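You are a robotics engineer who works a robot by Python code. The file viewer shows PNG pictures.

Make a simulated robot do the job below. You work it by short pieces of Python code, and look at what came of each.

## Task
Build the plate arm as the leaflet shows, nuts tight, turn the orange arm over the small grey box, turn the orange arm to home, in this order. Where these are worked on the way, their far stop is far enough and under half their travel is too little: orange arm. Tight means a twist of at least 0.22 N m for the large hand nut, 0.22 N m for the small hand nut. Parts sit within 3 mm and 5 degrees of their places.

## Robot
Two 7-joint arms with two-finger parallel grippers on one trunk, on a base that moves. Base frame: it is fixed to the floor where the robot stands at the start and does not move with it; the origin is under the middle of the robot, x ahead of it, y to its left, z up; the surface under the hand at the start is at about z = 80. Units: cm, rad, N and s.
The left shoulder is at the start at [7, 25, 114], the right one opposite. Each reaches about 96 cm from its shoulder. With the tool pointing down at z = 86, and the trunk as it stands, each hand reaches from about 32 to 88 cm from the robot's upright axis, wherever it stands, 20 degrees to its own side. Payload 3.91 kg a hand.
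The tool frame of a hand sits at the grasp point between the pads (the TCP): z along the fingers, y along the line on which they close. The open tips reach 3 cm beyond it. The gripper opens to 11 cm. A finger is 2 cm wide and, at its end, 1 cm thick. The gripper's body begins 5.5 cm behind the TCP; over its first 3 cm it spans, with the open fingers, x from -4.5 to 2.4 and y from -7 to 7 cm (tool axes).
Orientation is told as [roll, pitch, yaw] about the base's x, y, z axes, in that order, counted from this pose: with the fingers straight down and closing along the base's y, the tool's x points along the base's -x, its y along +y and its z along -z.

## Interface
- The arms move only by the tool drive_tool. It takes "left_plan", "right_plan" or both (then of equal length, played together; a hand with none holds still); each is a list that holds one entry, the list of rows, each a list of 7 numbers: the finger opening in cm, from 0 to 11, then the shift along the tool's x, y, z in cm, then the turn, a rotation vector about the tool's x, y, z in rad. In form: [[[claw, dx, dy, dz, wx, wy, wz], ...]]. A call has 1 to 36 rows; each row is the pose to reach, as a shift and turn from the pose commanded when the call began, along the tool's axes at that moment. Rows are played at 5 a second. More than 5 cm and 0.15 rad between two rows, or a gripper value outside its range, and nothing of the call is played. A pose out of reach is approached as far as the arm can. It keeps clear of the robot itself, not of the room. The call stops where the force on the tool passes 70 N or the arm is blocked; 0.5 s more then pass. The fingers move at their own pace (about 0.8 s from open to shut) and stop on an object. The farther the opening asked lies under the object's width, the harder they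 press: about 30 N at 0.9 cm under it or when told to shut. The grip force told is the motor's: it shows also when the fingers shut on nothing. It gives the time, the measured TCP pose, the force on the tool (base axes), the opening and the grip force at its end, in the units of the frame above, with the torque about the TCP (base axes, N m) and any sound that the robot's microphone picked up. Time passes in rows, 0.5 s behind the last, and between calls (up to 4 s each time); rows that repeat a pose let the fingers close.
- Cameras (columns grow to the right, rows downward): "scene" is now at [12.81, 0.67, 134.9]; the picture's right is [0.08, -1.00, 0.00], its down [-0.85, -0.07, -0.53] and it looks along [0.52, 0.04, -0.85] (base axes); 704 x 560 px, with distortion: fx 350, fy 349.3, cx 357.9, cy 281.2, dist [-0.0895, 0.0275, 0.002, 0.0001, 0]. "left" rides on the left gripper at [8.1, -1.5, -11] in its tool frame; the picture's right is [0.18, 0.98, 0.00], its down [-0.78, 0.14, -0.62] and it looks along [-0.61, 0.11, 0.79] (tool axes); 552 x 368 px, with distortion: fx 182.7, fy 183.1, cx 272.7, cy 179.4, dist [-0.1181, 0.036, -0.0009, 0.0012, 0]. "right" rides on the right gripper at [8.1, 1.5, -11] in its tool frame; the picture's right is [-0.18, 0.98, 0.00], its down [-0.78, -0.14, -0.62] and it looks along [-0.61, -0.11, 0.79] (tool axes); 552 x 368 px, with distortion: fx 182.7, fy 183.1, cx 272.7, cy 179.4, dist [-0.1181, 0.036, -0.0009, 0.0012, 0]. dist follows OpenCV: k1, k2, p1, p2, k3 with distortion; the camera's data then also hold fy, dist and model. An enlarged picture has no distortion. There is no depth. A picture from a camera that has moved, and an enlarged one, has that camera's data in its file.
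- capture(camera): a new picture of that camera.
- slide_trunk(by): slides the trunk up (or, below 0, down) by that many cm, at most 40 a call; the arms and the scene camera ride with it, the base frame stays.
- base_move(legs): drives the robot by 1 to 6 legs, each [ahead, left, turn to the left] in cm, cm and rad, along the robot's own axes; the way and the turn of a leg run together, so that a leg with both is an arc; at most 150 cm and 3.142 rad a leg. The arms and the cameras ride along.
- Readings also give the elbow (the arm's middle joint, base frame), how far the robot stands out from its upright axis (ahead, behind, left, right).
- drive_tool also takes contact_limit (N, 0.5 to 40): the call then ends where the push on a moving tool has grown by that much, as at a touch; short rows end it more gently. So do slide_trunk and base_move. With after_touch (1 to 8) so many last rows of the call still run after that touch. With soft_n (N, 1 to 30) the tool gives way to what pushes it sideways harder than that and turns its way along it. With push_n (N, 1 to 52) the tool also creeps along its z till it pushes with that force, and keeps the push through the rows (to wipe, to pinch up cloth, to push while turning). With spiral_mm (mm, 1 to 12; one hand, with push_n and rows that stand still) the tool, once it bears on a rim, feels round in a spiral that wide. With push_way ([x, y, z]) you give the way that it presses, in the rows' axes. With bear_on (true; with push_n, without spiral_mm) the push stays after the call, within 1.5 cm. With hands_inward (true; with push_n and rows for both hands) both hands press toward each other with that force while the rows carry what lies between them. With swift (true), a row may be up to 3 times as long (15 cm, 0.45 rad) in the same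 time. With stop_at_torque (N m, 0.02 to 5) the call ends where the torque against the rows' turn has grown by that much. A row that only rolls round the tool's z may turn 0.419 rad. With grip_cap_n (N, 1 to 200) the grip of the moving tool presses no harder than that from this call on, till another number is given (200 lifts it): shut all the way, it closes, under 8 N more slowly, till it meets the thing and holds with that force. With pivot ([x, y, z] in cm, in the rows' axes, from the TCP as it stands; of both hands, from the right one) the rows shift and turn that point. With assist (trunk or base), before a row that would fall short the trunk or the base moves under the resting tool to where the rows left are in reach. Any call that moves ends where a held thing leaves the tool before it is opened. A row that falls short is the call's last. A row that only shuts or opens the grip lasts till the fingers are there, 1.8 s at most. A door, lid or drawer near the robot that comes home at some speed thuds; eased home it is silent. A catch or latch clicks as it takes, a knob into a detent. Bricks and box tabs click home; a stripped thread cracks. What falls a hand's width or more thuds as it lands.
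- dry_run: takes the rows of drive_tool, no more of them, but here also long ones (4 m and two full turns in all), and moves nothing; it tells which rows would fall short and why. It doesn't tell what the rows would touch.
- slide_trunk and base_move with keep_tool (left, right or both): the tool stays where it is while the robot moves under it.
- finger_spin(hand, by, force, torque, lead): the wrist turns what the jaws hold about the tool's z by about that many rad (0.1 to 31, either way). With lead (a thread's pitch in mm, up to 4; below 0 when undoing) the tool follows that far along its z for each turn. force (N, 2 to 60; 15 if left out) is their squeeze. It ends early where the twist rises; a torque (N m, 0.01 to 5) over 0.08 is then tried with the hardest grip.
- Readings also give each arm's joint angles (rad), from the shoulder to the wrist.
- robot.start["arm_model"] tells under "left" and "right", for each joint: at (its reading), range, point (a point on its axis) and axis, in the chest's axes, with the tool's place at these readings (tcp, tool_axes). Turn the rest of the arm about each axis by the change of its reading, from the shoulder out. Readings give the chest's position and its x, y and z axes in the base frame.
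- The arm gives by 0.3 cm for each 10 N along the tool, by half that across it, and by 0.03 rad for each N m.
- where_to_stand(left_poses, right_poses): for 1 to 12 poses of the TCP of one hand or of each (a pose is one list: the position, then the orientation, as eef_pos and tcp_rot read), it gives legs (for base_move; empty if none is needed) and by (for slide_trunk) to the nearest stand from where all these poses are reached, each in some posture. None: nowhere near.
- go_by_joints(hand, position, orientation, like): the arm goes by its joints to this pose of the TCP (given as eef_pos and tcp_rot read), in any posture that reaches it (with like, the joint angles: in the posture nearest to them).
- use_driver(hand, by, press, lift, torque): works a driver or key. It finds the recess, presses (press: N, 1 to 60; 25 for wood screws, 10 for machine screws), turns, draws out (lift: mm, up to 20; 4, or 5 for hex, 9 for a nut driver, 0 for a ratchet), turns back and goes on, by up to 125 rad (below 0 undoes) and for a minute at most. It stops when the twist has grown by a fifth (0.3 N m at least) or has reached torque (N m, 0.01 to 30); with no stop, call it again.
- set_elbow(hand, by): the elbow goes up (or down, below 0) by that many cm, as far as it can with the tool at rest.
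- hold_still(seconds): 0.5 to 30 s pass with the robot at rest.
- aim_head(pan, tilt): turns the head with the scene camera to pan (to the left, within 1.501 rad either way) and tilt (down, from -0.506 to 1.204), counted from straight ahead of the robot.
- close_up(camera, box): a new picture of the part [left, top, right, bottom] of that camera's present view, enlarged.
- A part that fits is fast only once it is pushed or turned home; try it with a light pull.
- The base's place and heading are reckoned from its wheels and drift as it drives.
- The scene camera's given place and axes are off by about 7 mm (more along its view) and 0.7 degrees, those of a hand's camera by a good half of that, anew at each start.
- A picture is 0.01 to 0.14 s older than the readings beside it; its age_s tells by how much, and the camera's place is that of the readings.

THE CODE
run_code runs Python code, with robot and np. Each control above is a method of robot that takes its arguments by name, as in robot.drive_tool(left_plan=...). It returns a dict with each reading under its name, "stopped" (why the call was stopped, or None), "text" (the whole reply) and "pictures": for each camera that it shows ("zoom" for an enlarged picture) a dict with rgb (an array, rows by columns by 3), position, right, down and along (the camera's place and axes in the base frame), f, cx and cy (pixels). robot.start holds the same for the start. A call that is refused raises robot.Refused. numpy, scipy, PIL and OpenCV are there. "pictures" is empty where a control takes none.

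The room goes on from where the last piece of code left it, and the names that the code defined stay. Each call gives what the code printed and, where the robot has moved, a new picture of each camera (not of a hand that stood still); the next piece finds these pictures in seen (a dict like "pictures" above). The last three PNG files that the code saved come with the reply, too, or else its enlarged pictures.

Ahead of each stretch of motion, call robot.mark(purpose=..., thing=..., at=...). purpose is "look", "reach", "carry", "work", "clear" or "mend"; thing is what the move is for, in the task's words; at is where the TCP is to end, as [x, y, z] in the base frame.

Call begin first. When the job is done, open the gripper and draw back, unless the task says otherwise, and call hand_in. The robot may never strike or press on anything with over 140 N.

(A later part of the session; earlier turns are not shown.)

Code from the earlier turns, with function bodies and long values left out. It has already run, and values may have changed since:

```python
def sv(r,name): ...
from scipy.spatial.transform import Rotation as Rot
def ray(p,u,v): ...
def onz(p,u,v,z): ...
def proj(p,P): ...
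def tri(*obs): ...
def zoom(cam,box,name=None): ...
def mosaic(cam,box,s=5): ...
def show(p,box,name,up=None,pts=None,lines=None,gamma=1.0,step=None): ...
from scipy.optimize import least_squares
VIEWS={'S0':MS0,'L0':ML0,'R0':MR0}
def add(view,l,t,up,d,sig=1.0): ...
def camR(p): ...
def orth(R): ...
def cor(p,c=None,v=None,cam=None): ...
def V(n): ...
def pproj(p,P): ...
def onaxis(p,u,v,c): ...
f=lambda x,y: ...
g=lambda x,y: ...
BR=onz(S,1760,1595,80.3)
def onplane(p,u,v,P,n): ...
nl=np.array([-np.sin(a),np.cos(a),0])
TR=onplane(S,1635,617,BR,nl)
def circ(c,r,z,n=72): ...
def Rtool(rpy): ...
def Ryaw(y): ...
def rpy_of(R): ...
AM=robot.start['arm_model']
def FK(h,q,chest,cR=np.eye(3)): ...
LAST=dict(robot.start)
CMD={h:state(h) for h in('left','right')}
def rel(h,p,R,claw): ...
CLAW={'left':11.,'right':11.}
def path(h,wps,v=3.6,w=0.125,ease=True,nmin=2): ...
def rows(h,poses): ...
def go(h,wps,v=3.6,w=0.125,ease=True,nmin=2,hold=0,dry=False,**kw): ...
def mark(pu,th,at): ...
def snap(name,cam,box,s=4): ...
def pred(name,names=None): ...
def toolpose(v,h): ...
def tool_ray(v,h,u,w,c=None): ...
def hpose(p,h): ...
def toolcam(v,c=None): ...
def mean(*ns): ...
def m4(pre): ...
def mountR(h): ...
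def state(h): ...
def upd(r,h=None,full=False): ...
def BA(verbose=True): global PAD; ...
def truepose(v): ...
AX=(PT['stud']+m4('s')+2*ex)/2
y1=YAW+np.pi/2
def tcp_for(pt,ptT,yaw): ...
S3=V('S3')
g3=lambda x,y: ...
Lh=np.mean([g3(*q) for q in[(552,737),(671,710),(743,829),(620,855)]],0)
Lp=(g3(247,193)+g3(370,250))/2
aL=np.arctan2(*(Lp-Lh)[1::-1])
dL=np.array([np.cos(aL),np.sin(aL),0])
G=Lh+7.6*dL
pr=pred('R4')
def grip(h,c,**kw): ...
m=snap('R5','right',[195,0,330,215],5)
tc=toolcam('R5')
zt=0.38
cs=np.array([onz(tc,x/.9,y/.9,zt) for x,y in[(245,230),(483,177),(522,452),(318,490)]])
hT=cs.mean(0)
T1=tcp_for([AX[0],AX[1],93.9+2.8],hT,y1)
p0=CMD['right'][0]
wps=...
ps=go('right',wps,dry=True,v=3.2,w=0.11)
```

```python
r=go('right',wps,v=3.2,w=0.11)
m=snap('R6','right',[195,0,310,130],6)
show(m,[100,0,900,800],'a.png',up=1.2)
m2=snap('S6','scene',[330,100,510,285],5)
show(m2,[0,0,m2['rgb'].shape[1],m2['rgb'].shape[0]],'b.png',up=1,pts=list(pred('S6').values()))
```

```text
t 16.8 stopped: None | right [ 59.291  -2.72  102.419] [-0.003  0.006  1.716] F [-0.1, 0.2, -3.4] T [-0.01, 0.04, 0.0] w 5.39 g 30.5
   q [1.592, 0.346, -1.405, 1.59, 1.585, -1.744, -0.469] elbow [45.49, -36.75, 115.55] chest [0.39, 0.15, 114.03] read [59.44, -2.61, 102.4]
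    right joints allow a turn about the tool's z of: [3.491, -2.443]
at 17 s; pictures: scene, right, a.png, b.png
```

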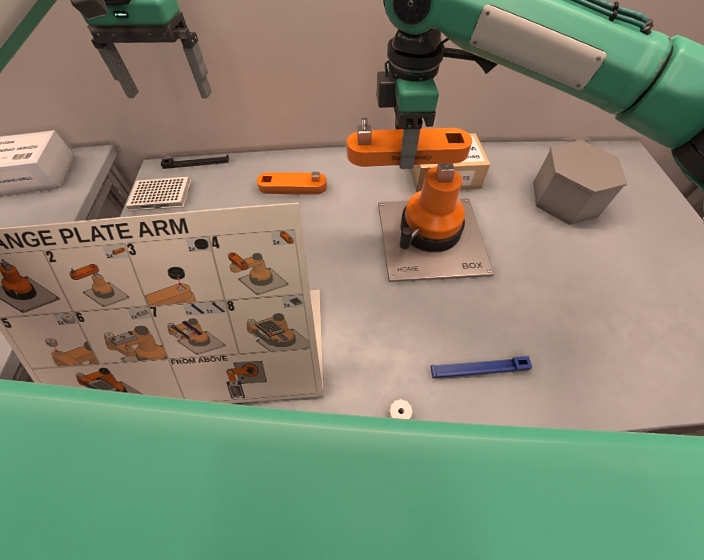

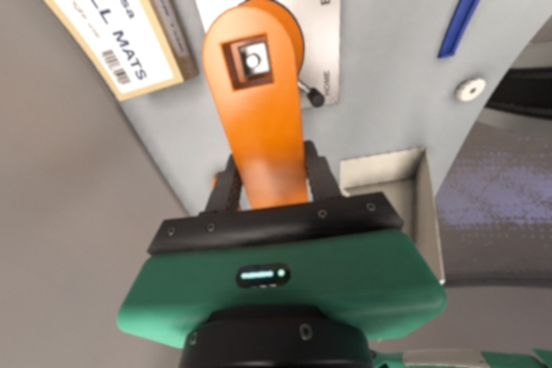

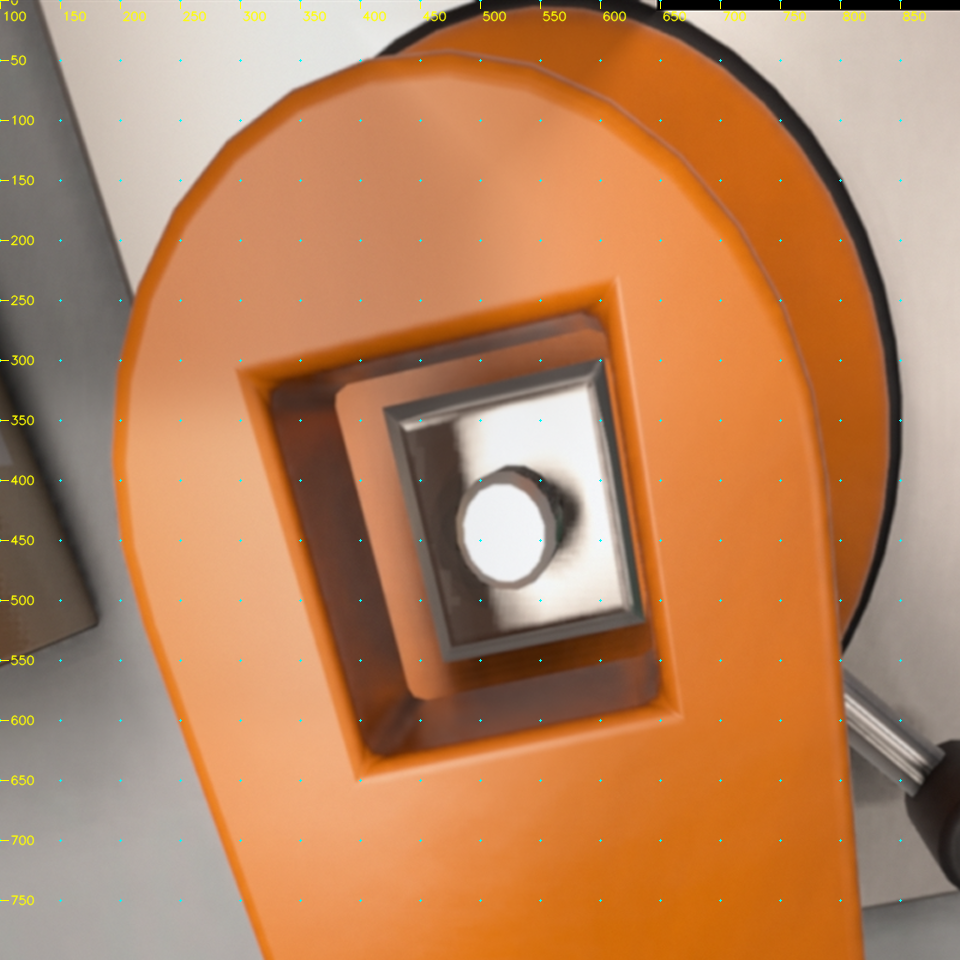

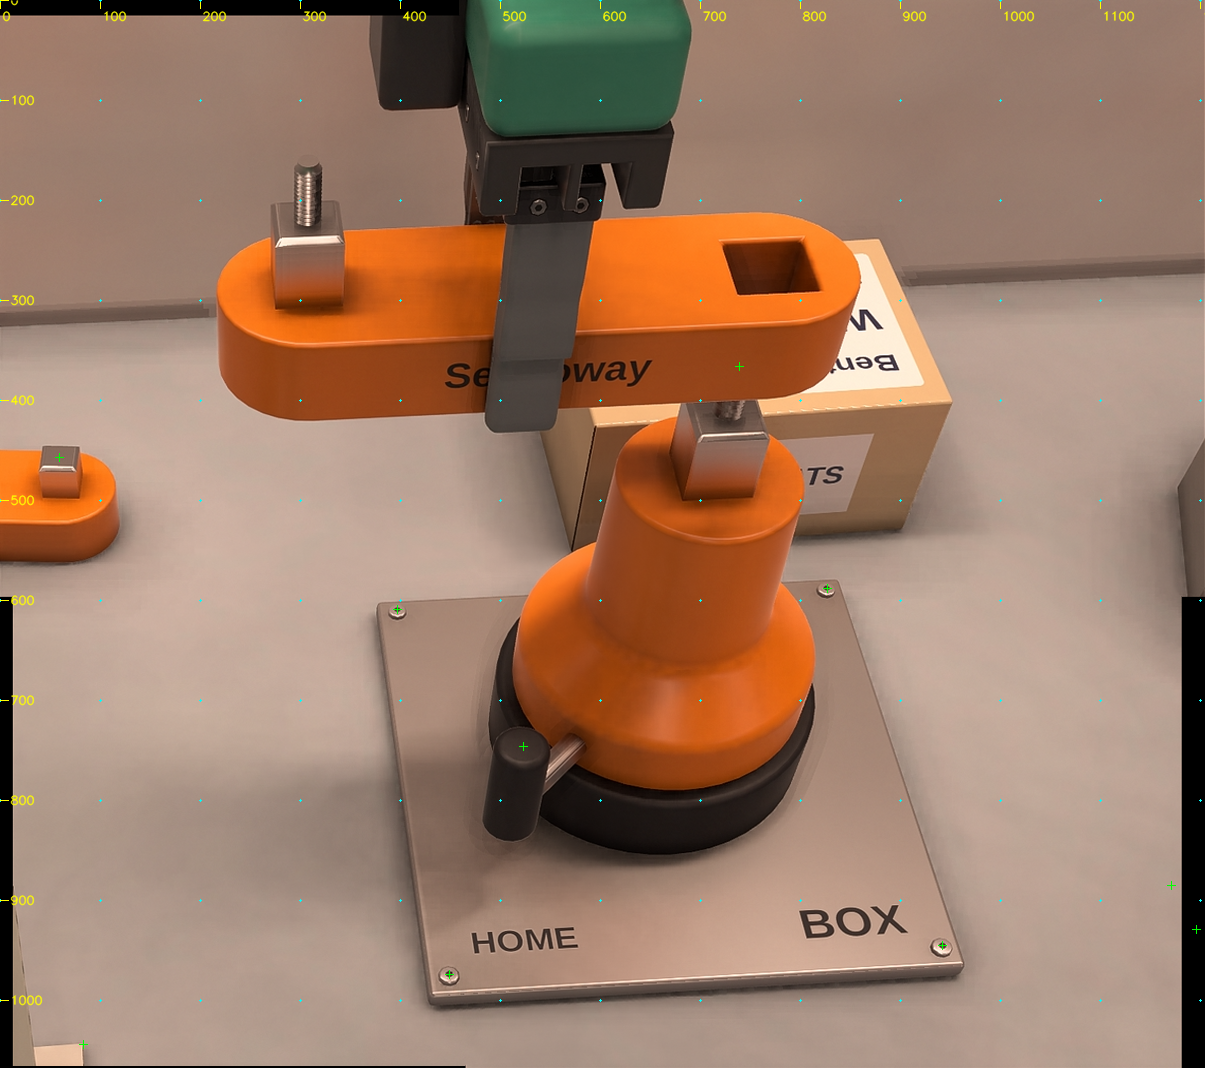

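```python
tc=toolcam('R6');f6=lambda x,y,z:onz(tc,100+x/1.2,y/1.2,z)
cs=np.array([f6(x,y,0.38) for x,y in[(235,368),(619,274),(684,717),(356,783)]]);print('hole',cs.mean(0),cs[:,:2].ravel())
for z in(6.0,6.3):
    pg=np.array([f6(x,y,z) for x,y in[(383,408),(603,358),(648,622),(448,662)]]);print('peg',pg.mean(0),pg[:,:2].ravel())
print('stud',f6(504,530,102.42-98.3))
print('hole bottom',f6(332,388,3.18),f6(417,703,3.18),f6(590,330,3.18))
m=snap('R6b','right',[290,0,530,200],4)
show(m,[0,0,m['rgb'].shape[1],m['rgb'].shape[0]],'a.png',up=1.0,pts=list(pred('R6b').values()))
```

```text
hole [7.682 0.015 0.38 ] [ 9.02  -1.345  9.044  1.375  6.337  1.378  6.327 -1.346]
peg [ 7.555 -0.087  6.   ] [ 8.737 -1.278  8.739  1.062  6.368  1.104  6.378 -1.235]
peg [ 7.541 -0.113  6.3  ] [ 8.743 -1.325  8.745  1.055  6.332  1.098  6.342 -1.281]
stud [ 7.592 -0.106  4.12 ]
hole bottom [ 8.892 -1.232  3.18 ] [ 6.42  -1.196  3.18 ] [8.885 1.05  3.18 ]
at 17 s; pictures: a.png
```

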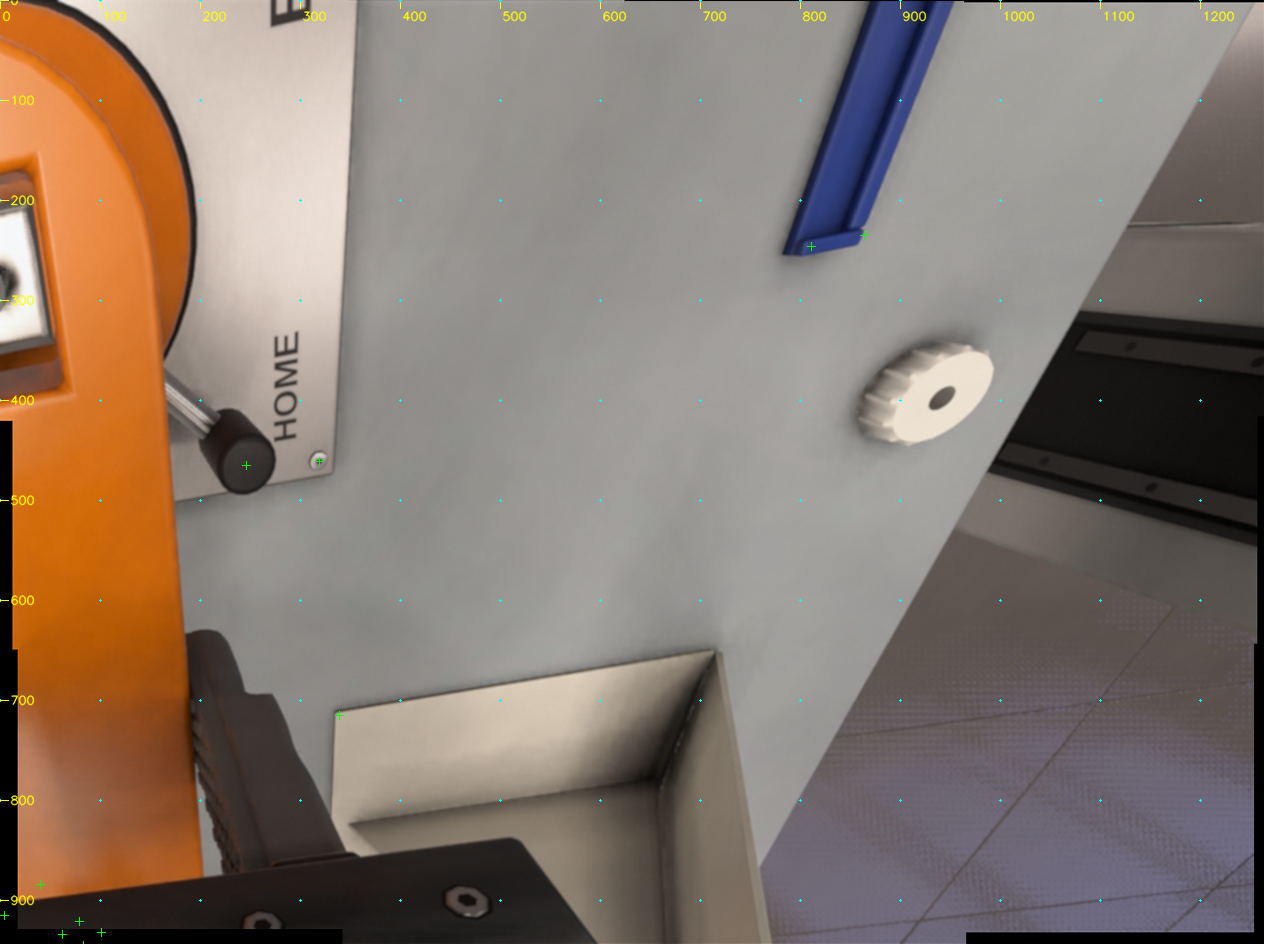

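```python
add('R6b',0,0,1,dict(sNL=(319,461),hand=(246,463),wnut=(942,398),stand=(335,711)),1.2)
add('S0',0,0,1,dict(wnut=(2153,1672)),1.5)
VIEWS['R6']['cam']='right'
def step(h,d,n=3,rot=(0,0,0),claw=None,hold=0,**kw):
    c=CLAW[h] if claw is None else claw
    rs=[[float(CLAW[h]+(c-CLAW[h])*(i+1)/n)]+[float(x)*(i+1)/n for x in list(d)+list(rot)] for i in range(n)];rs+=[rs[-1]]*hold
    r=robot.drive_tool(**{h+'_plan':[rs]},**kw);CLAW[h]=c;return upd(r,h)
r=step('right',[-0.13,-0.12,2.6],n=4)
m=snap('R7','right',[205,20,295,100],6)
show(m,[0,0,m['rgb'].shape[1],m['rgb'].shape[0]],'a.png',up=1.4)
```

```text
t 18.0 stopped: None | right [59.485 -2.656 99.785] [-0.004  0.006  1.715] F [0.5, -0.4, -3.1] T [0.02, 0.0, -0.01] w 5.39 g 29.7
   q [1.553, 0.347, -1.424, 1.597, 1.548, -1.712, -0.469] elbow [45.37, -36.53, 114.11] chest [0.4, 0.15, 114.03] read [59.54, -2.6, 99.74]
    right joints allow a turn about the tool's z of: [3.491, -2.443]
at 18 s; pictures: scene, right, a.png
```

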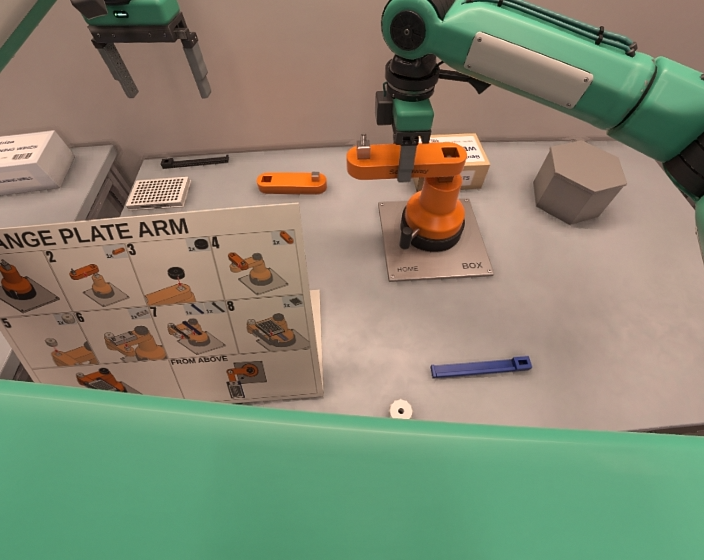

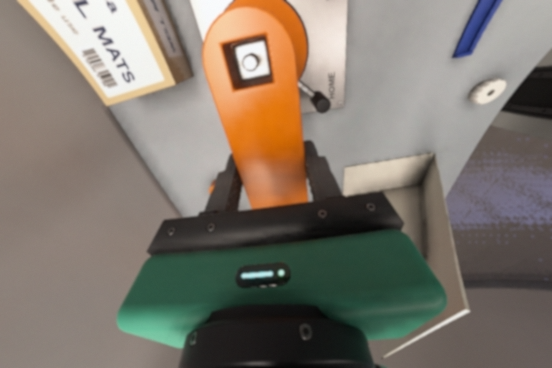

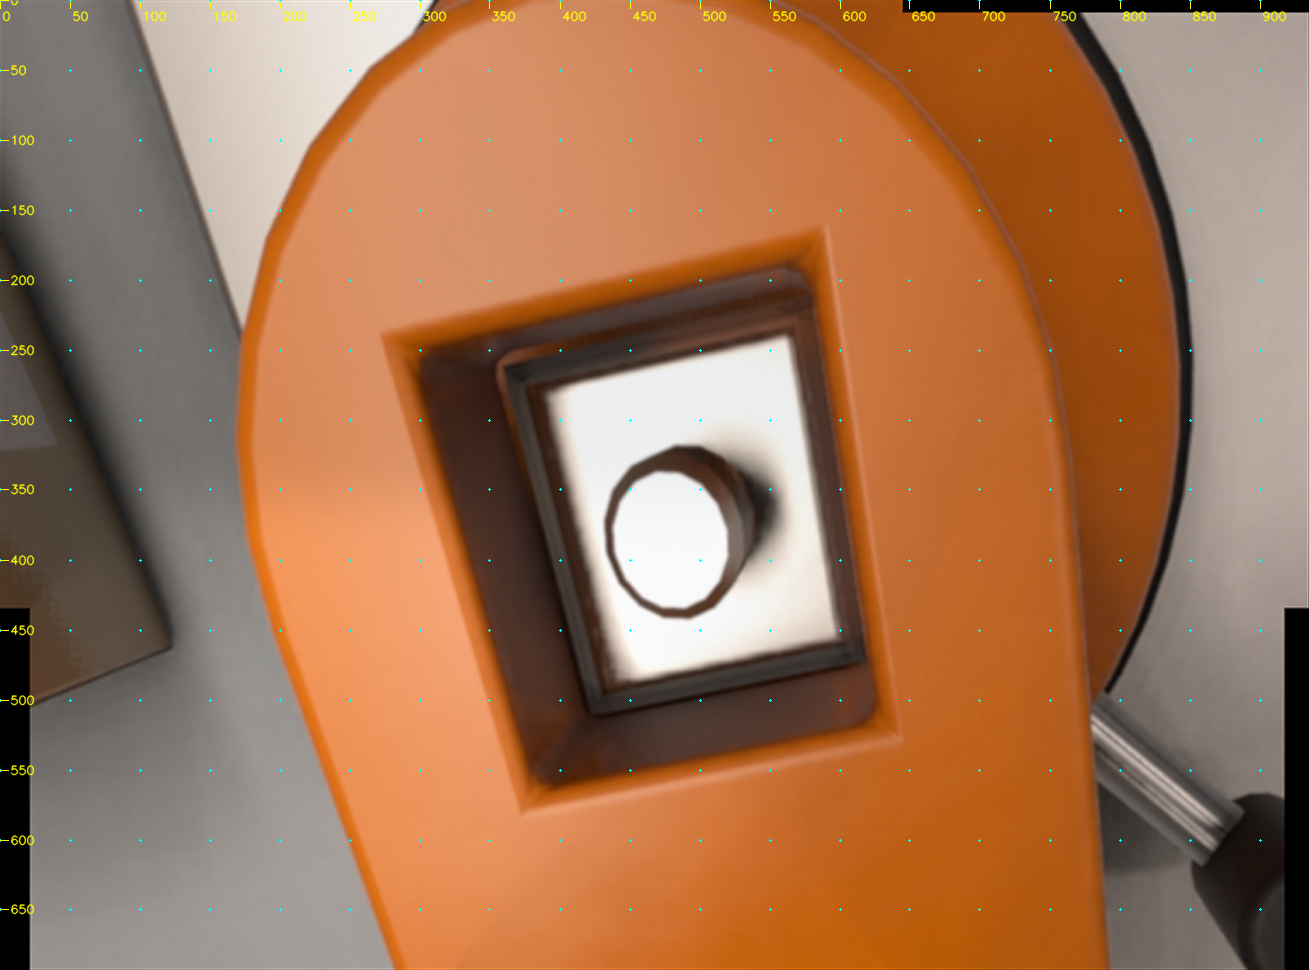

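```python
tc=toolcam('R7');f7=lambda x,y,z:onz(tc,x/1.4,y/1.4,z)
print('hole',np.mean([f7(x,y,0.38) for x,y in[(380,334),(828,224),(904,741),(520,815)]],0),'stud',f7(670,541,1.5),'peg',f7(503,366,3.6),f7(590,715,3.6))
r=step('right',[-0.04,0.0,2.85],n=8,contact_limit=4)
m=snap('R8','right',[205,20,295,100],6)
show(m,[0,0,m['rgb'].shape[1],m['rgb'].shape[0]],'a.png',up=1.0)
zoom('scene',[335,125,480,240],'b.png')
```

```text
hole [7.678 0.015 0.38 ] stud [ 7.646 -0.034  1.5  ] peg [ 8.832 -1.252  3.6  ] [ 6.424 -1.27   3.6  ]
t 19.3 stopped: stopped in row 4 (right hand): the force on the tool changed by as much as was asked; the commanded pose now lies on the row's line, as far along as the tool got | right [59.557 -2.688 99.068] [-0.005  0.005  1.716] F [0.1, 1.0, -3.7] T [0.05, 0.03, 0.01] w 5.39 g 29.7
   q [1.541, 0.349, -1.426, 1.599, 1.538, -1.703, -0.471] elbow [45.36, -36.95, 113.11] chest [0.4, 0.18, 114.03] read [59.47, -2.54, 98.86]
    right joints allow a turn about the tool's z of: [3.491, -2.443] / stopped in row 4 (right hand): the force on the tool changed by as much as was asked; the commanded pose now lies on the row's line, as far along as the tool got
at 19 s; pictures: scene, right, a.png, b.png
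```

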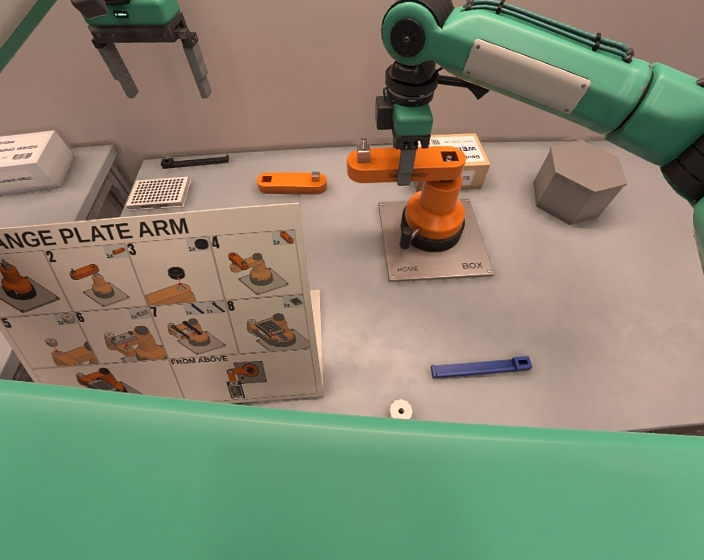

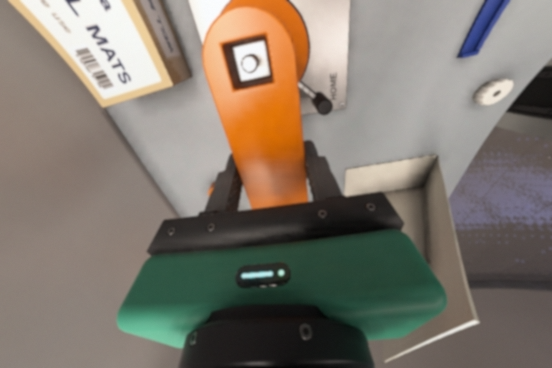

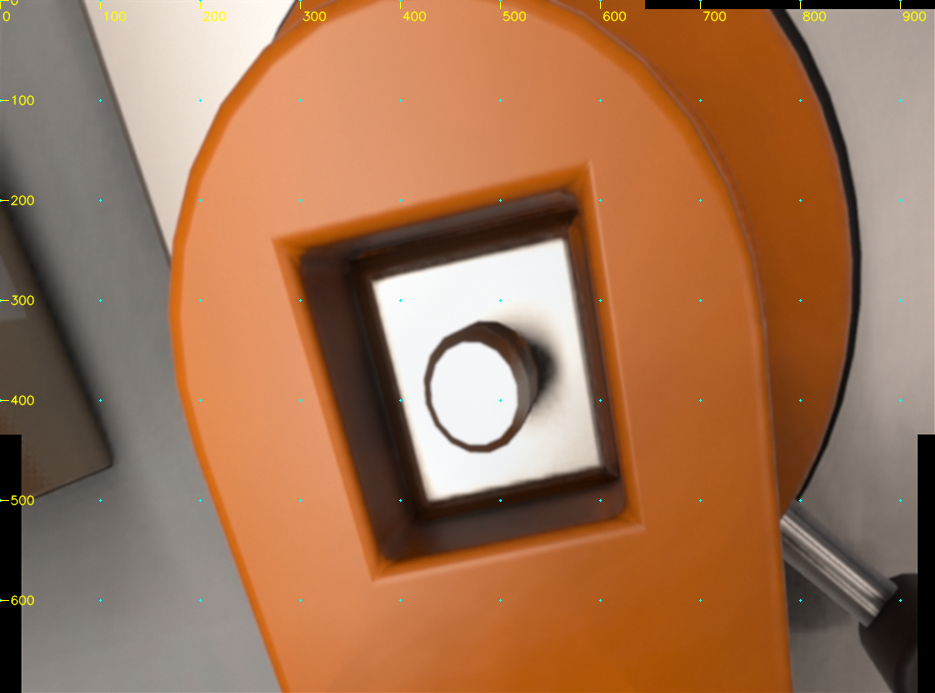

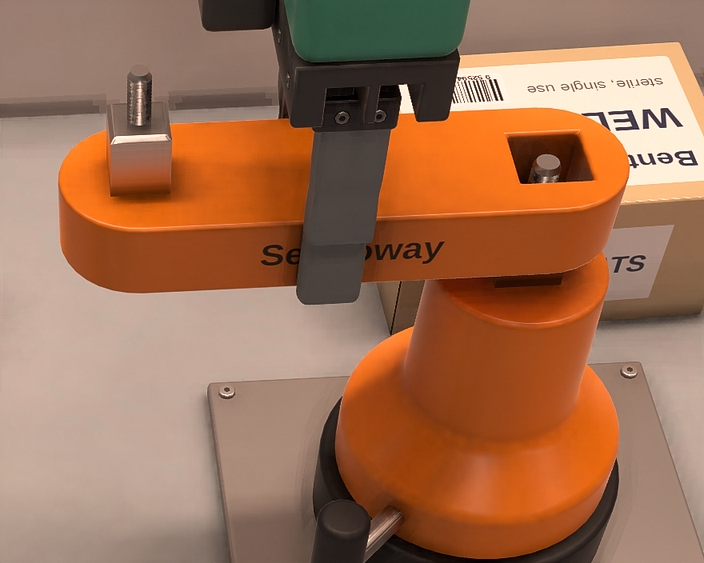

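```python
r=step('right',[-0.04,-0.02,2.15],n=7,contact_limit=6)
m=snap('R9','right',[205,20,295,100],6)
show(m,[0,0,m['rgb'].shape[1],m['rgb'].shape[0]],'a.png',up=1.0)
zoom('scene',[335,125,480,240],'b.png')
```

```text
t 21.6 stopped: stopped in row 7 (right hand): the force on the tool changed by as much as was asked; the commanded pose now lies on the row's line, as far along as the tool got | right [59.472 -2.609 97.251] [-0.     0.006  1.716] F [0.2, 1.0, -2.3] T [-0.02, 0.0, -0.05] w 5.39 g 30.0
   q [1.515, 0.349, -1.44, 1.599, 1.513, -1.686, -0.471] elbow [45.29, -36.87, 112.53] chest [0.38, 0.17, 114.03] read [59.5, -2.53, 97.11]
    right joints allow a turn about the tool's z of: [3.491, -2.443] / stopped in row 7 (right hand): the force on the tool changed by as much as was asked; the commanded pose now lies on the row's line, as far along as the tool got
at 22 s; pictures: scene, right, a.png, b.png
```

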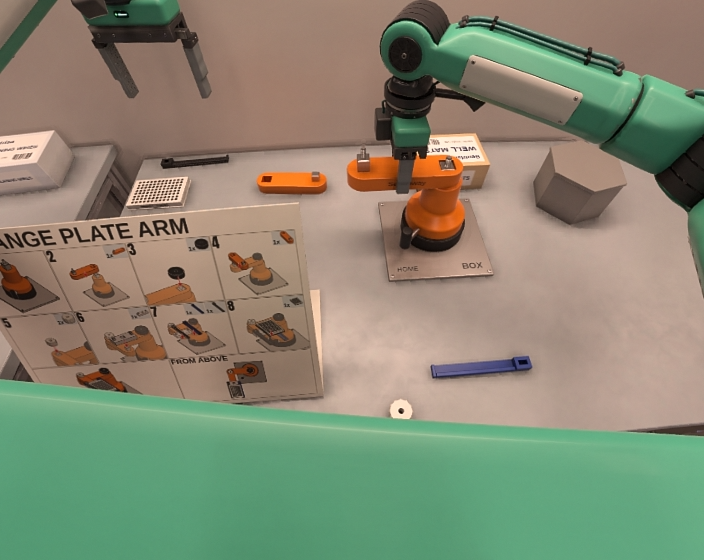

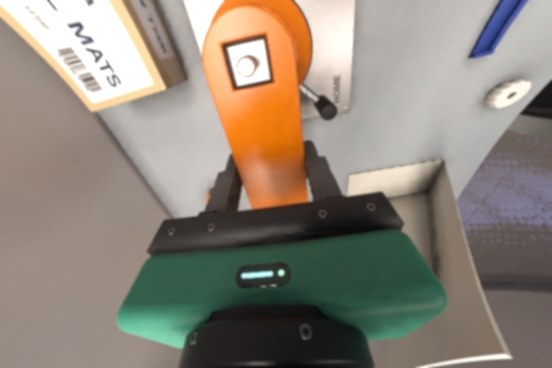

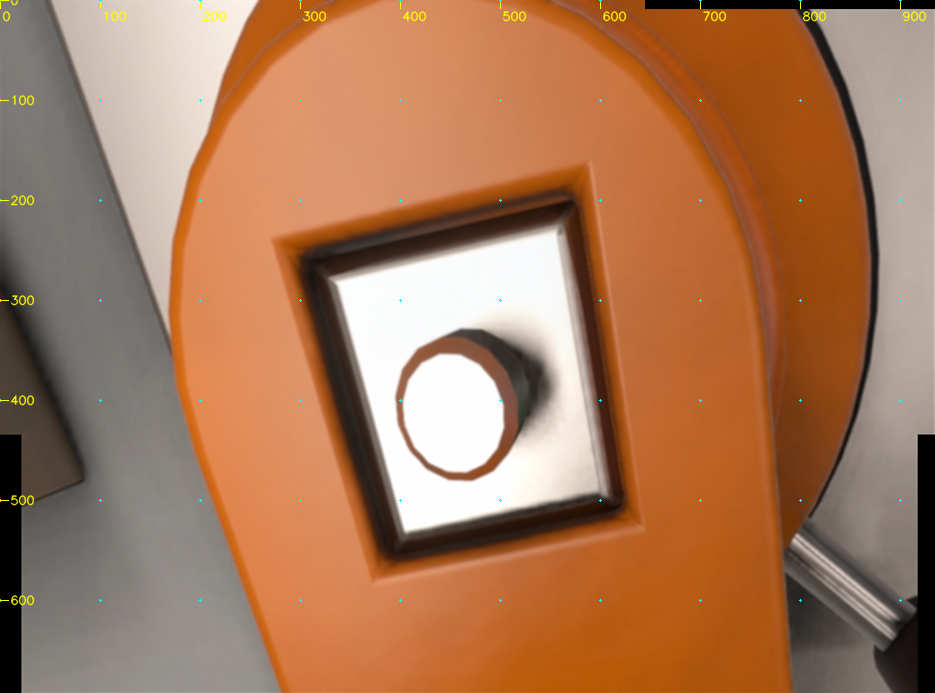

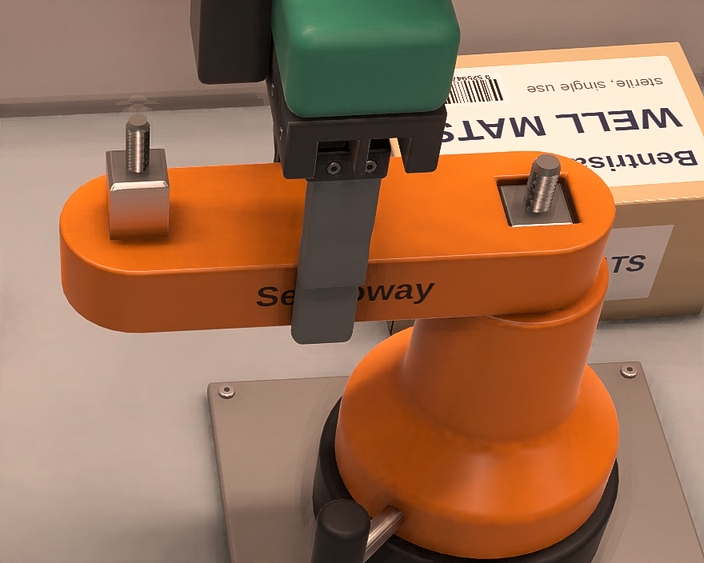

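```python
TL=TR+nl*42.7;BL=BR+nl*42.7
def d_leaf(P):
    P=np.atleast_2d(P);u=nl;L=np.linalg.norm(TR-BR);v=(TR-BR)/L
    a=np.clip((P-BR)@u,0,42.7);b=np.clip((P-BR)@v,0,L)
    return np.linalg.norm(P-(BR+a[:,None]*u+b[:,None]*v),axis=1)
def seg(a,b,n=25): return np.linspace(a,b,n)
def clear(sh,el,wr): return min(d_leaf(seg(sh,el)).min()-6,(d_leaf(seg(el,wr))-np.linspace(6,4.5,25)).min())
def IK(h,p,R,chest,q0,ez_=None):
    lo,hi=np.array(AM[h]['range']).T
    def f(q):
        pts,t,Rt,_=FK(h,q,chest);r=np.r_[t-p,20*Rot.from_matrix(orth(Rt)@R.T).as_rotvec(),0.02*(q-q0)]
        return r if ez_ is None else np.r_[r,0.3*(pts[3,2]-ez_)]
    s=least_squares(f,np.clip(q0,lo+1e-3,hi-1e-3),bounds=(lo,hi));pts=FK(h,s.x,chest)[0];return s.x,pts,np.linalg.norm(s.fun[:6])
qL=np.array(LAST['left_joint angles'])
for cz in(114,120,126):
  print('chest',cz)
  for nm,p,y in [('bnut',[45.3,49.1,83.2],1.0),('short',[70.8,20,83.2],1.6),('palm',[58.5,25.8,83.2],-0.7),('blackf',[77.5,46,83.2],1.7),('plate',[66.7,50.2,83.2],0.15),('col',[60.6,-10.3,99.8],-0.5),('short_pl',[53,2.8,100],0.15),('palm_pl',[47.7,2,102],1.7),('plate_pl',[39.5,0.8,104],1.7)]:
    out=[]
    for de in(-4,0,5,10,15):
        q,pts,e=IK('left',np.array(p),Ryaw(y),np.array([.4,0,cz]),qL,cz+de)
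        out.append('%5.1f:%5.1f%s'%(pts[3,2]-cz,clear(pts[1],pts[3],pts[5]),'!' if e>0.3 else ' '))
    print('  %-9s'%nm,'  '.join(out),q,pts[3])
```

```text
chest 114
  bnut       -4.0: -1.9    -0.0: -2.1     3.6: -1.9     4.0: -1.7!    4.4: -1.5! [ 2.142  1.334 -2.566  1.921  1.548 -1.153  1.527] [ 16.615  63.58  118.354]
  short      -4.0: -1.7    -0.0:  1.4     5.0:  5.2    10.0:  8.8    10.5:  9.2! [ 1.881  0.27  -2.566  1.255  2.286 -0.89   2.166] [ 44.416  34.549 124.502]
  palm       -4.0: -2.4    -0.0:  1.4     5.0:  5.7    10.0:  8.4    13.3:  9.7  [ 2.006  0.552 -2.566  1.737  1.923 -0.811  0.15 ] [ 39.018  44.985 127.291]
  blackf     -4.0: -1.9    -0.0:  1.4     2.5:  3.4!    3.5:  4.2!    4.2:  4.8! [ 1.731  0.512 -2.566  0.781  2.384 -1.062  1.691] [ 42.164  43.591 118.196]
  plate      -4.0: -0.6    -0.0:  1.8     5.0:  5.7     7.7:  8.0     7.9:  8.1! [ 1.897  0.788 -2.566  1.215  2.126 -0.986  0.29 ] [ 34.914  52.543 121.882]
  col        -4.0: -1.7    -0.0:  1.5     5.0:  5.2    10.0:  8.9    15.0: 12.6  [ 1.974 -0.05  -2.047  1.271  2.132 -1.263  0.631] [ 43.931  21.182 128.999]
  short_pl   -4.0: -1.7    -0.0:  1.5     5.0:  5.2    10.0:  8.9    15.0: 12.4  [ 1.987  0.347 -1.95   1.79   1.921 -1.279  1.465] [ 42.182  36.8   129.   ]
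  palm_pl    -3.4: -1.2!    3.3:  4.0!    9.6:  8.6!   14.6: 12.2!   18.8: 13.2! [ 2.097  0.339 -1.99   1.894  2.049 -1.22   3.002] [ 40.442  36.509 132.759]
  plate_pl    7.6:  7.3!   12.8: 11.0!   18.0: 13.1!   22.2: 13.5!   25.6: 13.7! [ 2.305  0.276 -2.077  2.056  2.261 -1.061  3.002] [ 36.422  34.177 139.581]
chest 120
  bnut       -4.0: -2.1    -0.0: -1.4     3.3: -0.5     3.4: -0.2!    3.6: -0.0! [ 1.976  1.277 -2.566  1.868  1.507 -0.984  1.551] [ 19.197  62.921 123.573]
  short      -4.0:  4.2    -0.0:  7.4     5.0: 11.1     6.2: 12.0!    6.6: 12.3! [ 1.777  0.257 -2.566  1.21   2.24  -0.823  2.182] [ 45.413  34.052 126.579]
  palm       -4.0:  3.4    -0.0:  6.5     5.0:  9.3     9.2: 10.9     9.4: 11.0! [ 1.884  0.528 -2.566  1.683  1.848 -0.743  0.191] [ 40.834  44.148 129.443]
  blackf     -4.0:  4.2    -2.2:  5.7!   -0.9:  6.7!    0.1:  7.5!    0.8:  8.1! [ 1.635  0.496 -2.566  0.746  2.397 -0.976  1.682] [ 42.684  43.034 120.825]
  plate      -4.0:  3.2    -0.0:  6.6     4.2: 10.5     4.5: 10.6!    4.8: 10.7! [ 1.781  0.759 -2.566  1.165  2.144 -0.891  0.274] [ 36.412  51.676 124.775]
  col        -4.0:  4.3    -0.0:  7.4     5.0: 11.2    10.0: 14.8    15.0: 18.3  [ 1.986 -0.127 -2.244  1.279  2.261 -1.084  0.579] [ 43.526  18.32  134.999]
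  short_pl   -4.0:  4.3    -0.0:  7.4     5.0: 11.2    10.0: 13.4    15.0: 13.9  [ 1.988  0.287 -2.11   1.798  1.911 -1.106  1.468] [ 42.837  34.639 135.   ]
  palm_pl    -4.3:  4.0!    2.2:  9.1!    8.9: 13.3!   14.3: 13.7!   18.7: 13.8! [ 2.092  0.268 -2.146  1.906  2.035 -1.047  3.002] [ 41.252  33.928 138.708]
  plate_pl    4.0: 10.5!   10.7: 12.9!   17.0: 13.5!   22.0: 13.7!   25.6: 13.8! [ 2.295  0.17  -2.226  2.076  2.248 -0.873  3.002] [ 37.393  30.14  145.582]
chest 126
  bnut       -4.0: -0.9    -0.0:  0.4     2.1:  1.3     2.2:  1.4     2.3:  1.6! [ 1.814  1.2   -2.566  1.792  1.484 -0.818  1.58 ] [ 22.398  61.838 128.251]
  short      -4.0: 10.3    -0.0: 13.4     1.4: 14.5!    1.9: 14.9!    2.4: 15.2! [ 1.668  0.238 -2.566  1.141  2.207 -0.764  2.184] [ 46.055  33.324 128.365]
  palm       -4.0:  7.7    -0.0:  9.9     4.9: 11.8     5.1: 11.8!    5.4: 11.9! [ 1.762  0.498 -2.566  1.607  1.791 -0.679  0.216] [ 42.273  43.085 131.353]
  blackf     -7.1:  7.6!   -5.8:  8.7!   -4.6:  9.7!   -3.6: 10.5!   -2.8: 11.1! [ 1.533  0.473 -2.566  0.692  2.419 -0.894  1.664] [ 42.987  42.197 123.17 ]
  plate      -4.0:  8.4    -0.0: 12.1     0.6: 12.5!    1.0: 12.6!    1.3: 12.7! [ 1.661  0.719 -2.566  1.094  2.181 -0.802  0.246] [ 37.789  50.482 127.31 ]
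  col        -4.0: 10.2    -0.0: 13.4     5.0: 17.2    10.0: 19.7    15.0: 21.8  [ 2.011 -0.276 -2.512  1.26   2.541 -0.884  0.437] [ 42.119  12.912 140.998]
  short_pl   -4.0: 10.2    -0.0: 12.9     5.0: 13.6    10.0: 14.1    15.0: 14.4  [ 1.987  0.192 -2.283  1.782  1.93  -0.915  1.463] [ 43.61   31.1   140.999]
  palm_pl    -5.0:  9.4!    1.4: 13.2!    8.5: 14.0!   14.3: 14.1!   18.7: 13.9! [ 2.09   0.157 -2.315  1.897  2.048 -0.85   3.002] [ 42.069  29.734 144.736]
  plate_pl    0.3: 12.4!    9.1: 13.4!   17.0: 13.6!   22.5: 13.7!   25.7: 13.8! [ 2.297 -0.    -2.395  2.079  2.279 -0.643  3.002] [ 37.736  23.577 151.662]
at 22 s; pictures: none, as the robot has not moved
```

```python
for cz in(126,132,136,140,144):
  print('chest',cz)
  for nm,p,y in [('bnut',[45.3,49.1,83.2],1.0),('col',[60.6,-10.3,99.8],-0.5)]:
    for de in(-20,-15,-10,-5,0):
        q,pts,e=IK('left',np.array(p),Ryaw(y),np.array([.4,0,cz]),qL,cz+de)
        print('  %-5s %5.1f:%5.1f%s'%(nm,pts[3,2]-cz,clear(pts[1],pts[3],pts[5]),'!' if e>0.3 else ' '),q,pts[3])
```

```text
chest 126
  bnut  -20.0: -3.5  [ 0.049  1.055 -0.278  1.794  1.02  -1.496  1.332] [  9.932  59.475 106.   ]
  bnut  -15.0: -2.9  [ 0.186  1.193 -0.535  1.794  1.126 -1.354  1.41 ] [ 11.606  61.76  111.   ]
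  bnut  -10.0: -2.5  [ 0.505  1.303 -0.968  1.794  1.224 -1.207  1.474] [ 13.884  63.086 116.   ]
  bnut   -5.0: -1.2  [ 1.11   1.341 -1.688  1.794  1.32  -1.051  1.527] [ 16.772  63.444 121.   ]
  bnut   -0.0:  0.4  [ 1.667  1.266 -2.37   1.794  1.423 -0.88   1.569] [ 20.36   62.689 125.999]
  col   -20.0: -5.2  [ 1.003 -0.125 -0.908  1.26   0.744 -1.963  0.511] [ 40.992  18.418 106.001]
  col   -15.0:  0.2  [ 1.16  -0.032 -1.162  1.26   1.04  -1.81   0.64 ] [ 43.934  21.862 111.   ]
  col   -10.0:  5.0  [ 1.303  0.013 -1.379  1.26   1.261 -1.663  0.707] [ 45.693  23.507 116.   ]
  col    -5.0:  9.4  [ 1.441  0.025 -1.583  1.26   1.455 -1.517  0.738] [ 46.673  23.966 121.   ]
  col    -0.0: 13.4  [ 1.576  0.01  -1.783  1.26   1.645 -1.371  0.741] [ 46.977  23.399 126.   ]
chest 132
  bnut  -20.0: -3.7  [ 0.112  1.058 -0.476  1.685  1.009 -1.331  1.339] [ 11.07   59.358 112.   ]
  bnut  -15.0: -2.9  [ 0.332  1.184 -0.829  1.685  1.122 -1.183  1.425] [ 13.652  61.444 117.   ]
  bnut  -10.0: -1.2  [ 0.749  1.257 -1.377  1.685  1.23  -1.024  1.499] [ 16.944  62.402 122.   ]
  bnut   -5.0:  0.7  [ 1.281  1.233 -2.047  1.685  1.343 -0.848  1.563] [ 21.029  62.1   126.999]
  bnut   -0.1:  2.7  [ 1.643  1.103 -2.566  1.685  1.476 -0.646  1.611] [ 26.025  60.167 131.855]
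  col   -20.0:  0.1  [ 1.015 -0.065 -1.084  1.214  0.856 -1.791  0.555] [ 41.341  20.617 112.   ]
  col   -15.0:  5.8  [ 1.169 -0.006 -1.33   1.214  1.113 -1.643  0.654] [ 43.999  22.778 117.   ]
  col   -10.0: 10.8  [ 1.312  0.013 -1.551  1.214  1.326 -1.497  0.708] [ 45.692  23.471 122.   ]
  col    -5.0: 15.3  [ 1.449  0.001 -1.763  1.214  1.526 -1.35   0.729] [ 46.638  23.029 127.   ]
  col    -0.0: 18.0  [ 1.585 -0.041 -1.977  1.214  1.738 -1.197  0.72 ] [ 46.857  21.479 132.   ]
chest 136
  bnut  -20.0: -3.8  [ 0.185  1.055 -0.64   1.599  1.016 -1.217  1.347] [ 12.419  59.17  116.   ]
  bnut  -15.0: -1.9  [ 0.465  1.165 -1.065  1.599  1.138 -1.061  1.439] [ 15.675  61.014 121.   ]
  bnut  -10.0:  0.2  [ 0.911  1.201 -1.659  1.599  1.259 -0.889  1.52 ] [ 19.765  61.533 126.   ]
  bnut   -5.0:  2.3  [ 1.36   1.125 -2.275  1.599  1.397 -0.688  1.59 ] [ 24.9    60.393 130.999]
  bnut   -2.2:  3.5  [ 1.54   1.032 -2.566  1.602  1.495 -0.555  1.619] [ 28.372  58.719 133.843]
  col   -20.0:  3.9  [ 1.021 -0.046 -1.19   1.168  0.91  -1.679  0.568] [ 41.418  21.279 116.   ]
  col   -15.0:  9.5  [ 1.174 -0.006 -1.44   1.168  1.159 -1.533  0.655] [ 43.997  22.753 121.   ]
  col   -10.0: 14.5  [ 1.317 -0.003 -1.67   1.168  1.376 -1.385  0.701] [ 45.662  22.837 126.   ]
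  col    -5.0: 17.4  [ 1.455 -0.033 -1.894  1.168  1.592 -1.234  0.715] [ 46.555  21.746 131.   ]
  col    -0.0: 19.9  [ 1.592 -0.097 -2.126  1.168  1.836 -1.073  0.69 ] [ 46.62   19.395 135.999]
chest 140
  bnut  -20.0: -2.7  [ 0.283  1.045 -0.835  1.502  1.04  -1.096  1.357] [ 14.289  58.819 120.   ]
  bnut  -15.0: -0.5  [ 0.616  1.128 -1.332  1.502  1.177 -0.928  1.456] [ 18.312  60.273 125.   ]
  bnut  -10.0:  1.8  [ 1.054  1.115 -1.946  1.502  1.323 -0.734  1.543] [ 23.386  60.057 129.999]
  bnut   -5.0:  3.9  [ 1.42   0.967 -2.535  1.502  1.524 -0.484  1.608] [ 30.098  57.241 134.999]
  bnut   -4.5:  4.1  [ 1.442  0.96  -2.566  1.51   1.533 -0.471  1.613] [ 30.379  57.107 135.458]
  col   -20.0:  7.7  [ 1.026 -0.041 -1.292  1.107  0.959 -1.569  0.571] [ 41.43   21.387 120.   ]
  col   -15.0: 13.2  [ 1.179 -0.019 -1.554  1.107  1.211 -1.421  0.649] [ 43.962  22.223 125.   ]
  col   -10.0: 16.6  [ 1.323 -0.034 -1.797  1.107  1.443 -1.27   0.688] [ 45.581  21.669 130.   ]
  col    -5.0: 19.4  [ 1.462 -0.084 -2.041  1.107  1.688 -1.111  0.689] [ 46.353  19.827 135.   ]
  col    -0.0: 21.7  [ 1.6   -0.178 -2.308  1.107  1.994 -0.939  0.633] [ 46.085  16.402 139.999]
chest 144
  bnut  -20.0: -1.2  [ 0.406  1.023 -1.065  1.391  1.088 -0.966  1.367] [ 16.749  58.192 124.   ]
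  bnut  -15.0:  1.1  [ 0.775  1.066 -1.628  1.391  1.252 -0.778  1.471] [ 21.702  58.998 129.   ]
  bnut  -10.0:  3.4  [ 1.177  0.983 -2.259  1.391  1.457 -0.543  1.555] [ 28.175  57.388 133.999]
  bnut   -7.5:  4.5  [ 1.338  0.882 -2.566  1.398  1.611 -0.393  1.572] [ 32.159  55.142 136.506]
  bnut   -7.2:  4.5! [ 1.346  0.89  -2.566  1.409  1.596 -0.397  1.582] [ 31.994  55.341 136.759]
  col   -20.0: 11.6  [ 1.03  -0.051 -1.395  1.031  1.011 -1.458  0.566] [ 41.382  20.951 124.   ]
  col   -15.0: 15.6  [ 1.185 -0.046 -1.676  1.031  1.278 -1.307  0.636] [ 43.867  21.148 129.   ]
  col   -10.0: 18.7  [ 1.329 -0.081 -1.943  1.031  1.539 -1.149  0.663] [ 45.386  19.875 134.   ]
  col    -5.0: 21.2  [ 1.468 -0.159 -2.223  1.031  1.84  -0.979  0.64 ] [ 45.894  17.064 138.999]
  col    -0.1: 23.4  [ 1.608 -0.306 -2.566  1.031  2.291 -0.788  0.508] [ 44.815  11.88  143.95 ]
at 22 s; pictures: none, as the robot has not moved
```

```python
mark('clear','long orange arm link',CMD['right'][0]+[0,0,18])
r=robot.drive_tool(right_plan=[[[0,0,0,0.1,0,0,0],[7.5,0,0,0.1,0,0,0]]]);CLAW['right']=7.5;upd(r,'right')
zoom('scene',[335,125,480,240],'a.png')
```

```text
t 22.3 stopped: None | right [59.495 -2.653 97.027] [-0.002  0.006  1.715] F [-1.2, 0.3, -0.4] T [0.0, 0.0, 0.01] w 7.49 g 0.0
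   q [1.513, 0.349, -1.442, 1.6, 1.511, -1.686, -0.471] elbow [45.38, -36.62, 112.18] chest [0.37, 0.14, 114.04] read [59.49, -2.69, 96.9]
    right joints allow a turn about the tool's z of: [3.491, -2.443]
at 22 s; pictures: scene, right, a.png
```

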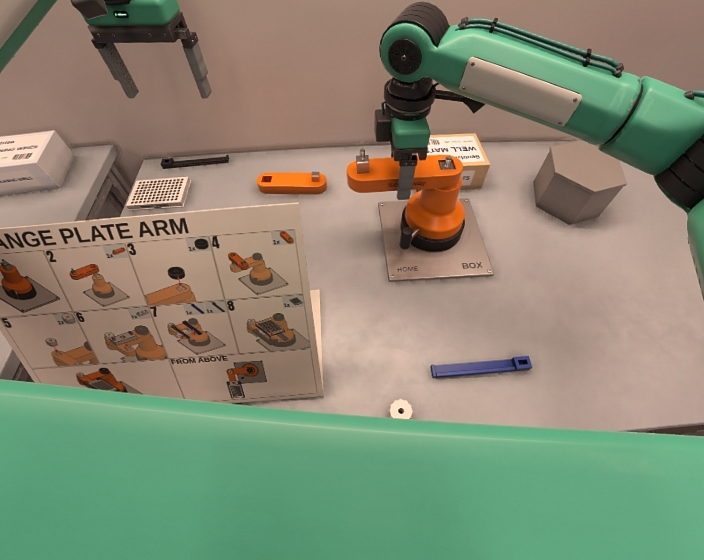

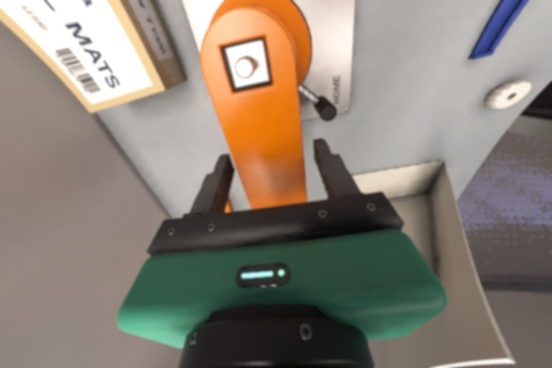

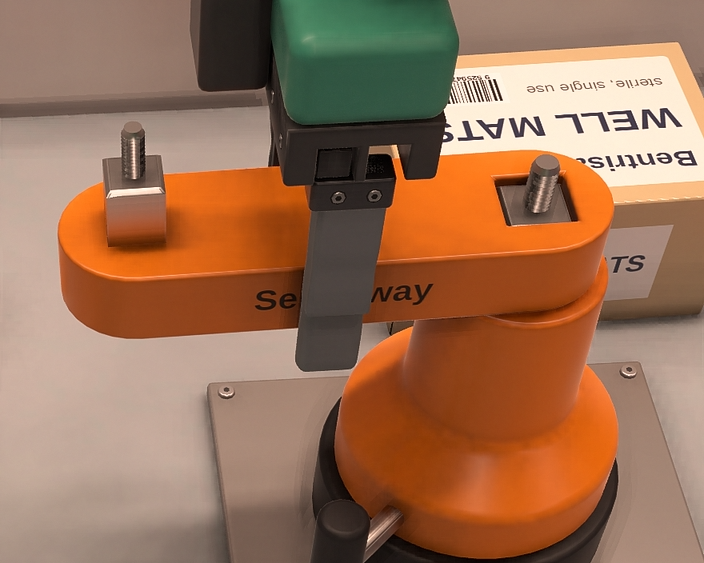

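```python
r=robot.slide_trunk(by=18);upd(r,'right');print(CMD['left'][0],r['left_joint angles'],r['left_elbow'])
def simq(h,q,chest,poses,sub=4):
    q=np.array(q,float);lo,hi=np.array(AM[h]['range']).T;out=[]
    _,t0,R0_,_=FK(h,q,chest);pp=t0;Rp=orth(R0_)
    for p,R,c in poses:
        for k in range(sub):
            a=(k+1)/sub;pt=pp+(p-pp)*a;Rt=Rp@Rot.from_rotvec(Rot.from_matrix(Rp.T@R).as_rotvec()*a).as_matrix()
            for it in range(3):
                pts,t,Rc,ax=FK(h,q,chest);J=np.vstack([np.cross(ax,t-pts).T/100,ax.T])
                e=np.r_[(pt-t)/100,Rot.from_matrix(Rt@orth(Rc).T).as_rotvec()]
                q=np.clip(q+J.T@np.linalg.solve(J@J.T+1e-5*np.eye(6),e),lo,hi)
        pp,Rp=p,R;out.append((q.copy(),FK(h,q,chest)[0]))
    return out
# check on the first move of the right arm
o=simq('right',robot.start['right_joint angles'],np.array([.4,0,114]),[(np.array([39.3,-14.8,107.5])+(np.array([40,-33.1,90.4])-[39.3,-14.8,107.5])*a,Ryaw(0.24*a),0) for a in np.linspace(.1,1,10)])
print('sim',o[-1][0],o[-1][1][3],' real [1.239 1.318 -1.367 2.328 1.426 -1.534 0.766] [18.34 -63.16 110.78]')
BN=np.array([45.3,49.1,82.])
ps=path('left',[([55,47,115],-0.6,9),(BN+[3,0,22],-1.3,8.5),(BN+[0,0,9],-1.4,8.5),(BN+[0,0,1.3],-1.4,8.5)])
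for (p,R,c),(q,pts) in zip(ps,simq('left',LAST['left_joint angles'],np.array(LAST['chest position']),ps)): print(p,q,pts[3],'%.1f'%clear(pts[1],pts[3],pts[5]))
```

```text
t 24.9 stopped: None | right [ 59.403  -2.585 114.697] [0.    0.007 1.715] F [0.4, -1.0, -0.3] T [-0.01, 0.0, 0.01] w 7.49 g 0.0
   q [1.508, 0.349, -1.436, 1.602, 1.508, -1.688, -0.469] elbow [45.08, -36.82, 130.15] chest [0.6, 0.04, 132.01] read [59.5, -2.61, 114.72]
[ 62.318  33.945 127.659] [1.499, 0.846, -1.068, 1.571, 1.517, -2.018, 0.7] [34.7, 53.81, 131.19]
sim [ 1.16   1.309 -1.276  2.326  1.428 -1.569  0.761] [ 18.389 -63.189 109.748]  real [1.239 1.318 -1.367 2.328 1.426 -1.534 0.766] [18.34 -63.16 110.78]
[ 61.829  35.114 126.796] [ 1.479  0.873 -1.078  1.569  1.513 -1.998  0.634] [ 34.188  54.507 130.659] 18.2
[ 60.896  37.311 125.155] [ 1.445  0.933 -1.077  1.602  1.509 -1.97   0.533] [ 32.321  56.074 129.975] 17.8
[ 59.768  39.851 123.181] [ 1.405  1.002 -1.079  1.635  1.504 -1.932  0.406] [ 30.03   57.747 129.309] 17.7
[ 58.582  42.292 121.12 ] [ 1.362  1.07  -1.082  1.663  1.499 -1.887  0.269] [ 27.664  59.232 128.791] 18.1
[ 57.297  44.538 118.904] [ 1.316  1.136 -1.089  1.69   1.495 -1.835  0.123] [ 25.258  60.526 128.414] 18.5
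[ 55.945  46.278 116.597] [ 1.269  1.196 -1.099  1.719  1.491 -1.777 -0.025] [ 23.015  61.556 128.173] 18.6
[ 54.661  47.171 114.443] [ 1.226  1.241 -1.112  1.751  1.488 -1.722 -0.154] [ 21.25   62.257 128.033] 18.4
[ 53.551  47.692 112.767] [ 1.193  1.276 -1.125  1.779  1.484 -1.677 -0.276] [ 19.897  62.74  128.019] 18.0
[ 52.539  48.111 111.351] [ 1.165  1.306 -1.137  1.803  1.481 -1.637 -0.397] [ 18.734  63.119 128.083] 17.7
[ 51.554  48.465 109.981] [ 1.138  1.333 -1.15   1.825  1.477 -1.597 -0.518] [ 17.666  63.437 128.186] 17.2
[ 50.538  48.767 108.474] [ 1.109  1.359 -1.166  1.847  1.47  -1.554 -0.637] [ 16.64   63.715 128.305] 16.5
[ 49.382  49.009 106.465] [ 1.073  1.385 -1.188  1.869  1.457 -1.497 -0.754] [ 15.604  63.963 128.4  ] 15.4
[ 48.074  49.1   103.385] [ 1.022  1.405 -1.223  1.888  1.429 -1.417 -0.832] [ 14.727  64.134 128.31 ] 13.3
[ 46.986  49.1   100.155] [ 0.972  1.411 -1.259  1.893  1.395 -1.339 -0.863] [ 14.313  64.181 127.999] 10.9
[46.088 49.1   96.868] [ 0.924  1.406 -1.294  1.884  1.358 -1.263 -0.881] [ 14.261  64.13  127.461] 8.3
[45.471 49.1   93.517] [ 0.879  1.387 -1.327  1.859  1.321 -1.193 -0.89 ] [ 14.59   63.96  126.617] 5.6
[45.3   49.1   90.117] [ 0.839  1.352 -1.356  1.815  1.286 -1.131 -0.891] [ 15.336  63.617 125.385] 3.1
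[45.3   49.1   86.708] [ 0.803  1.31  -1.38   1.758  1.257 -1.073 -0.891] [ 16.236  63.131 123.919] 0.9
[45.3   49.1   84.322] [ 0.778  1.278 -1.396  1.713  1.239 -1.034 -0.893] [ 16.873  62.718 122.808] -0.5
[45.3 49.1 83.3] [ 0.768  1.263 -1.402  1.693  1.232 -1.017 -0.895] [ 17.146  62.521 122.311] -1.0
at 25 s; pictures: scene, right, left
```

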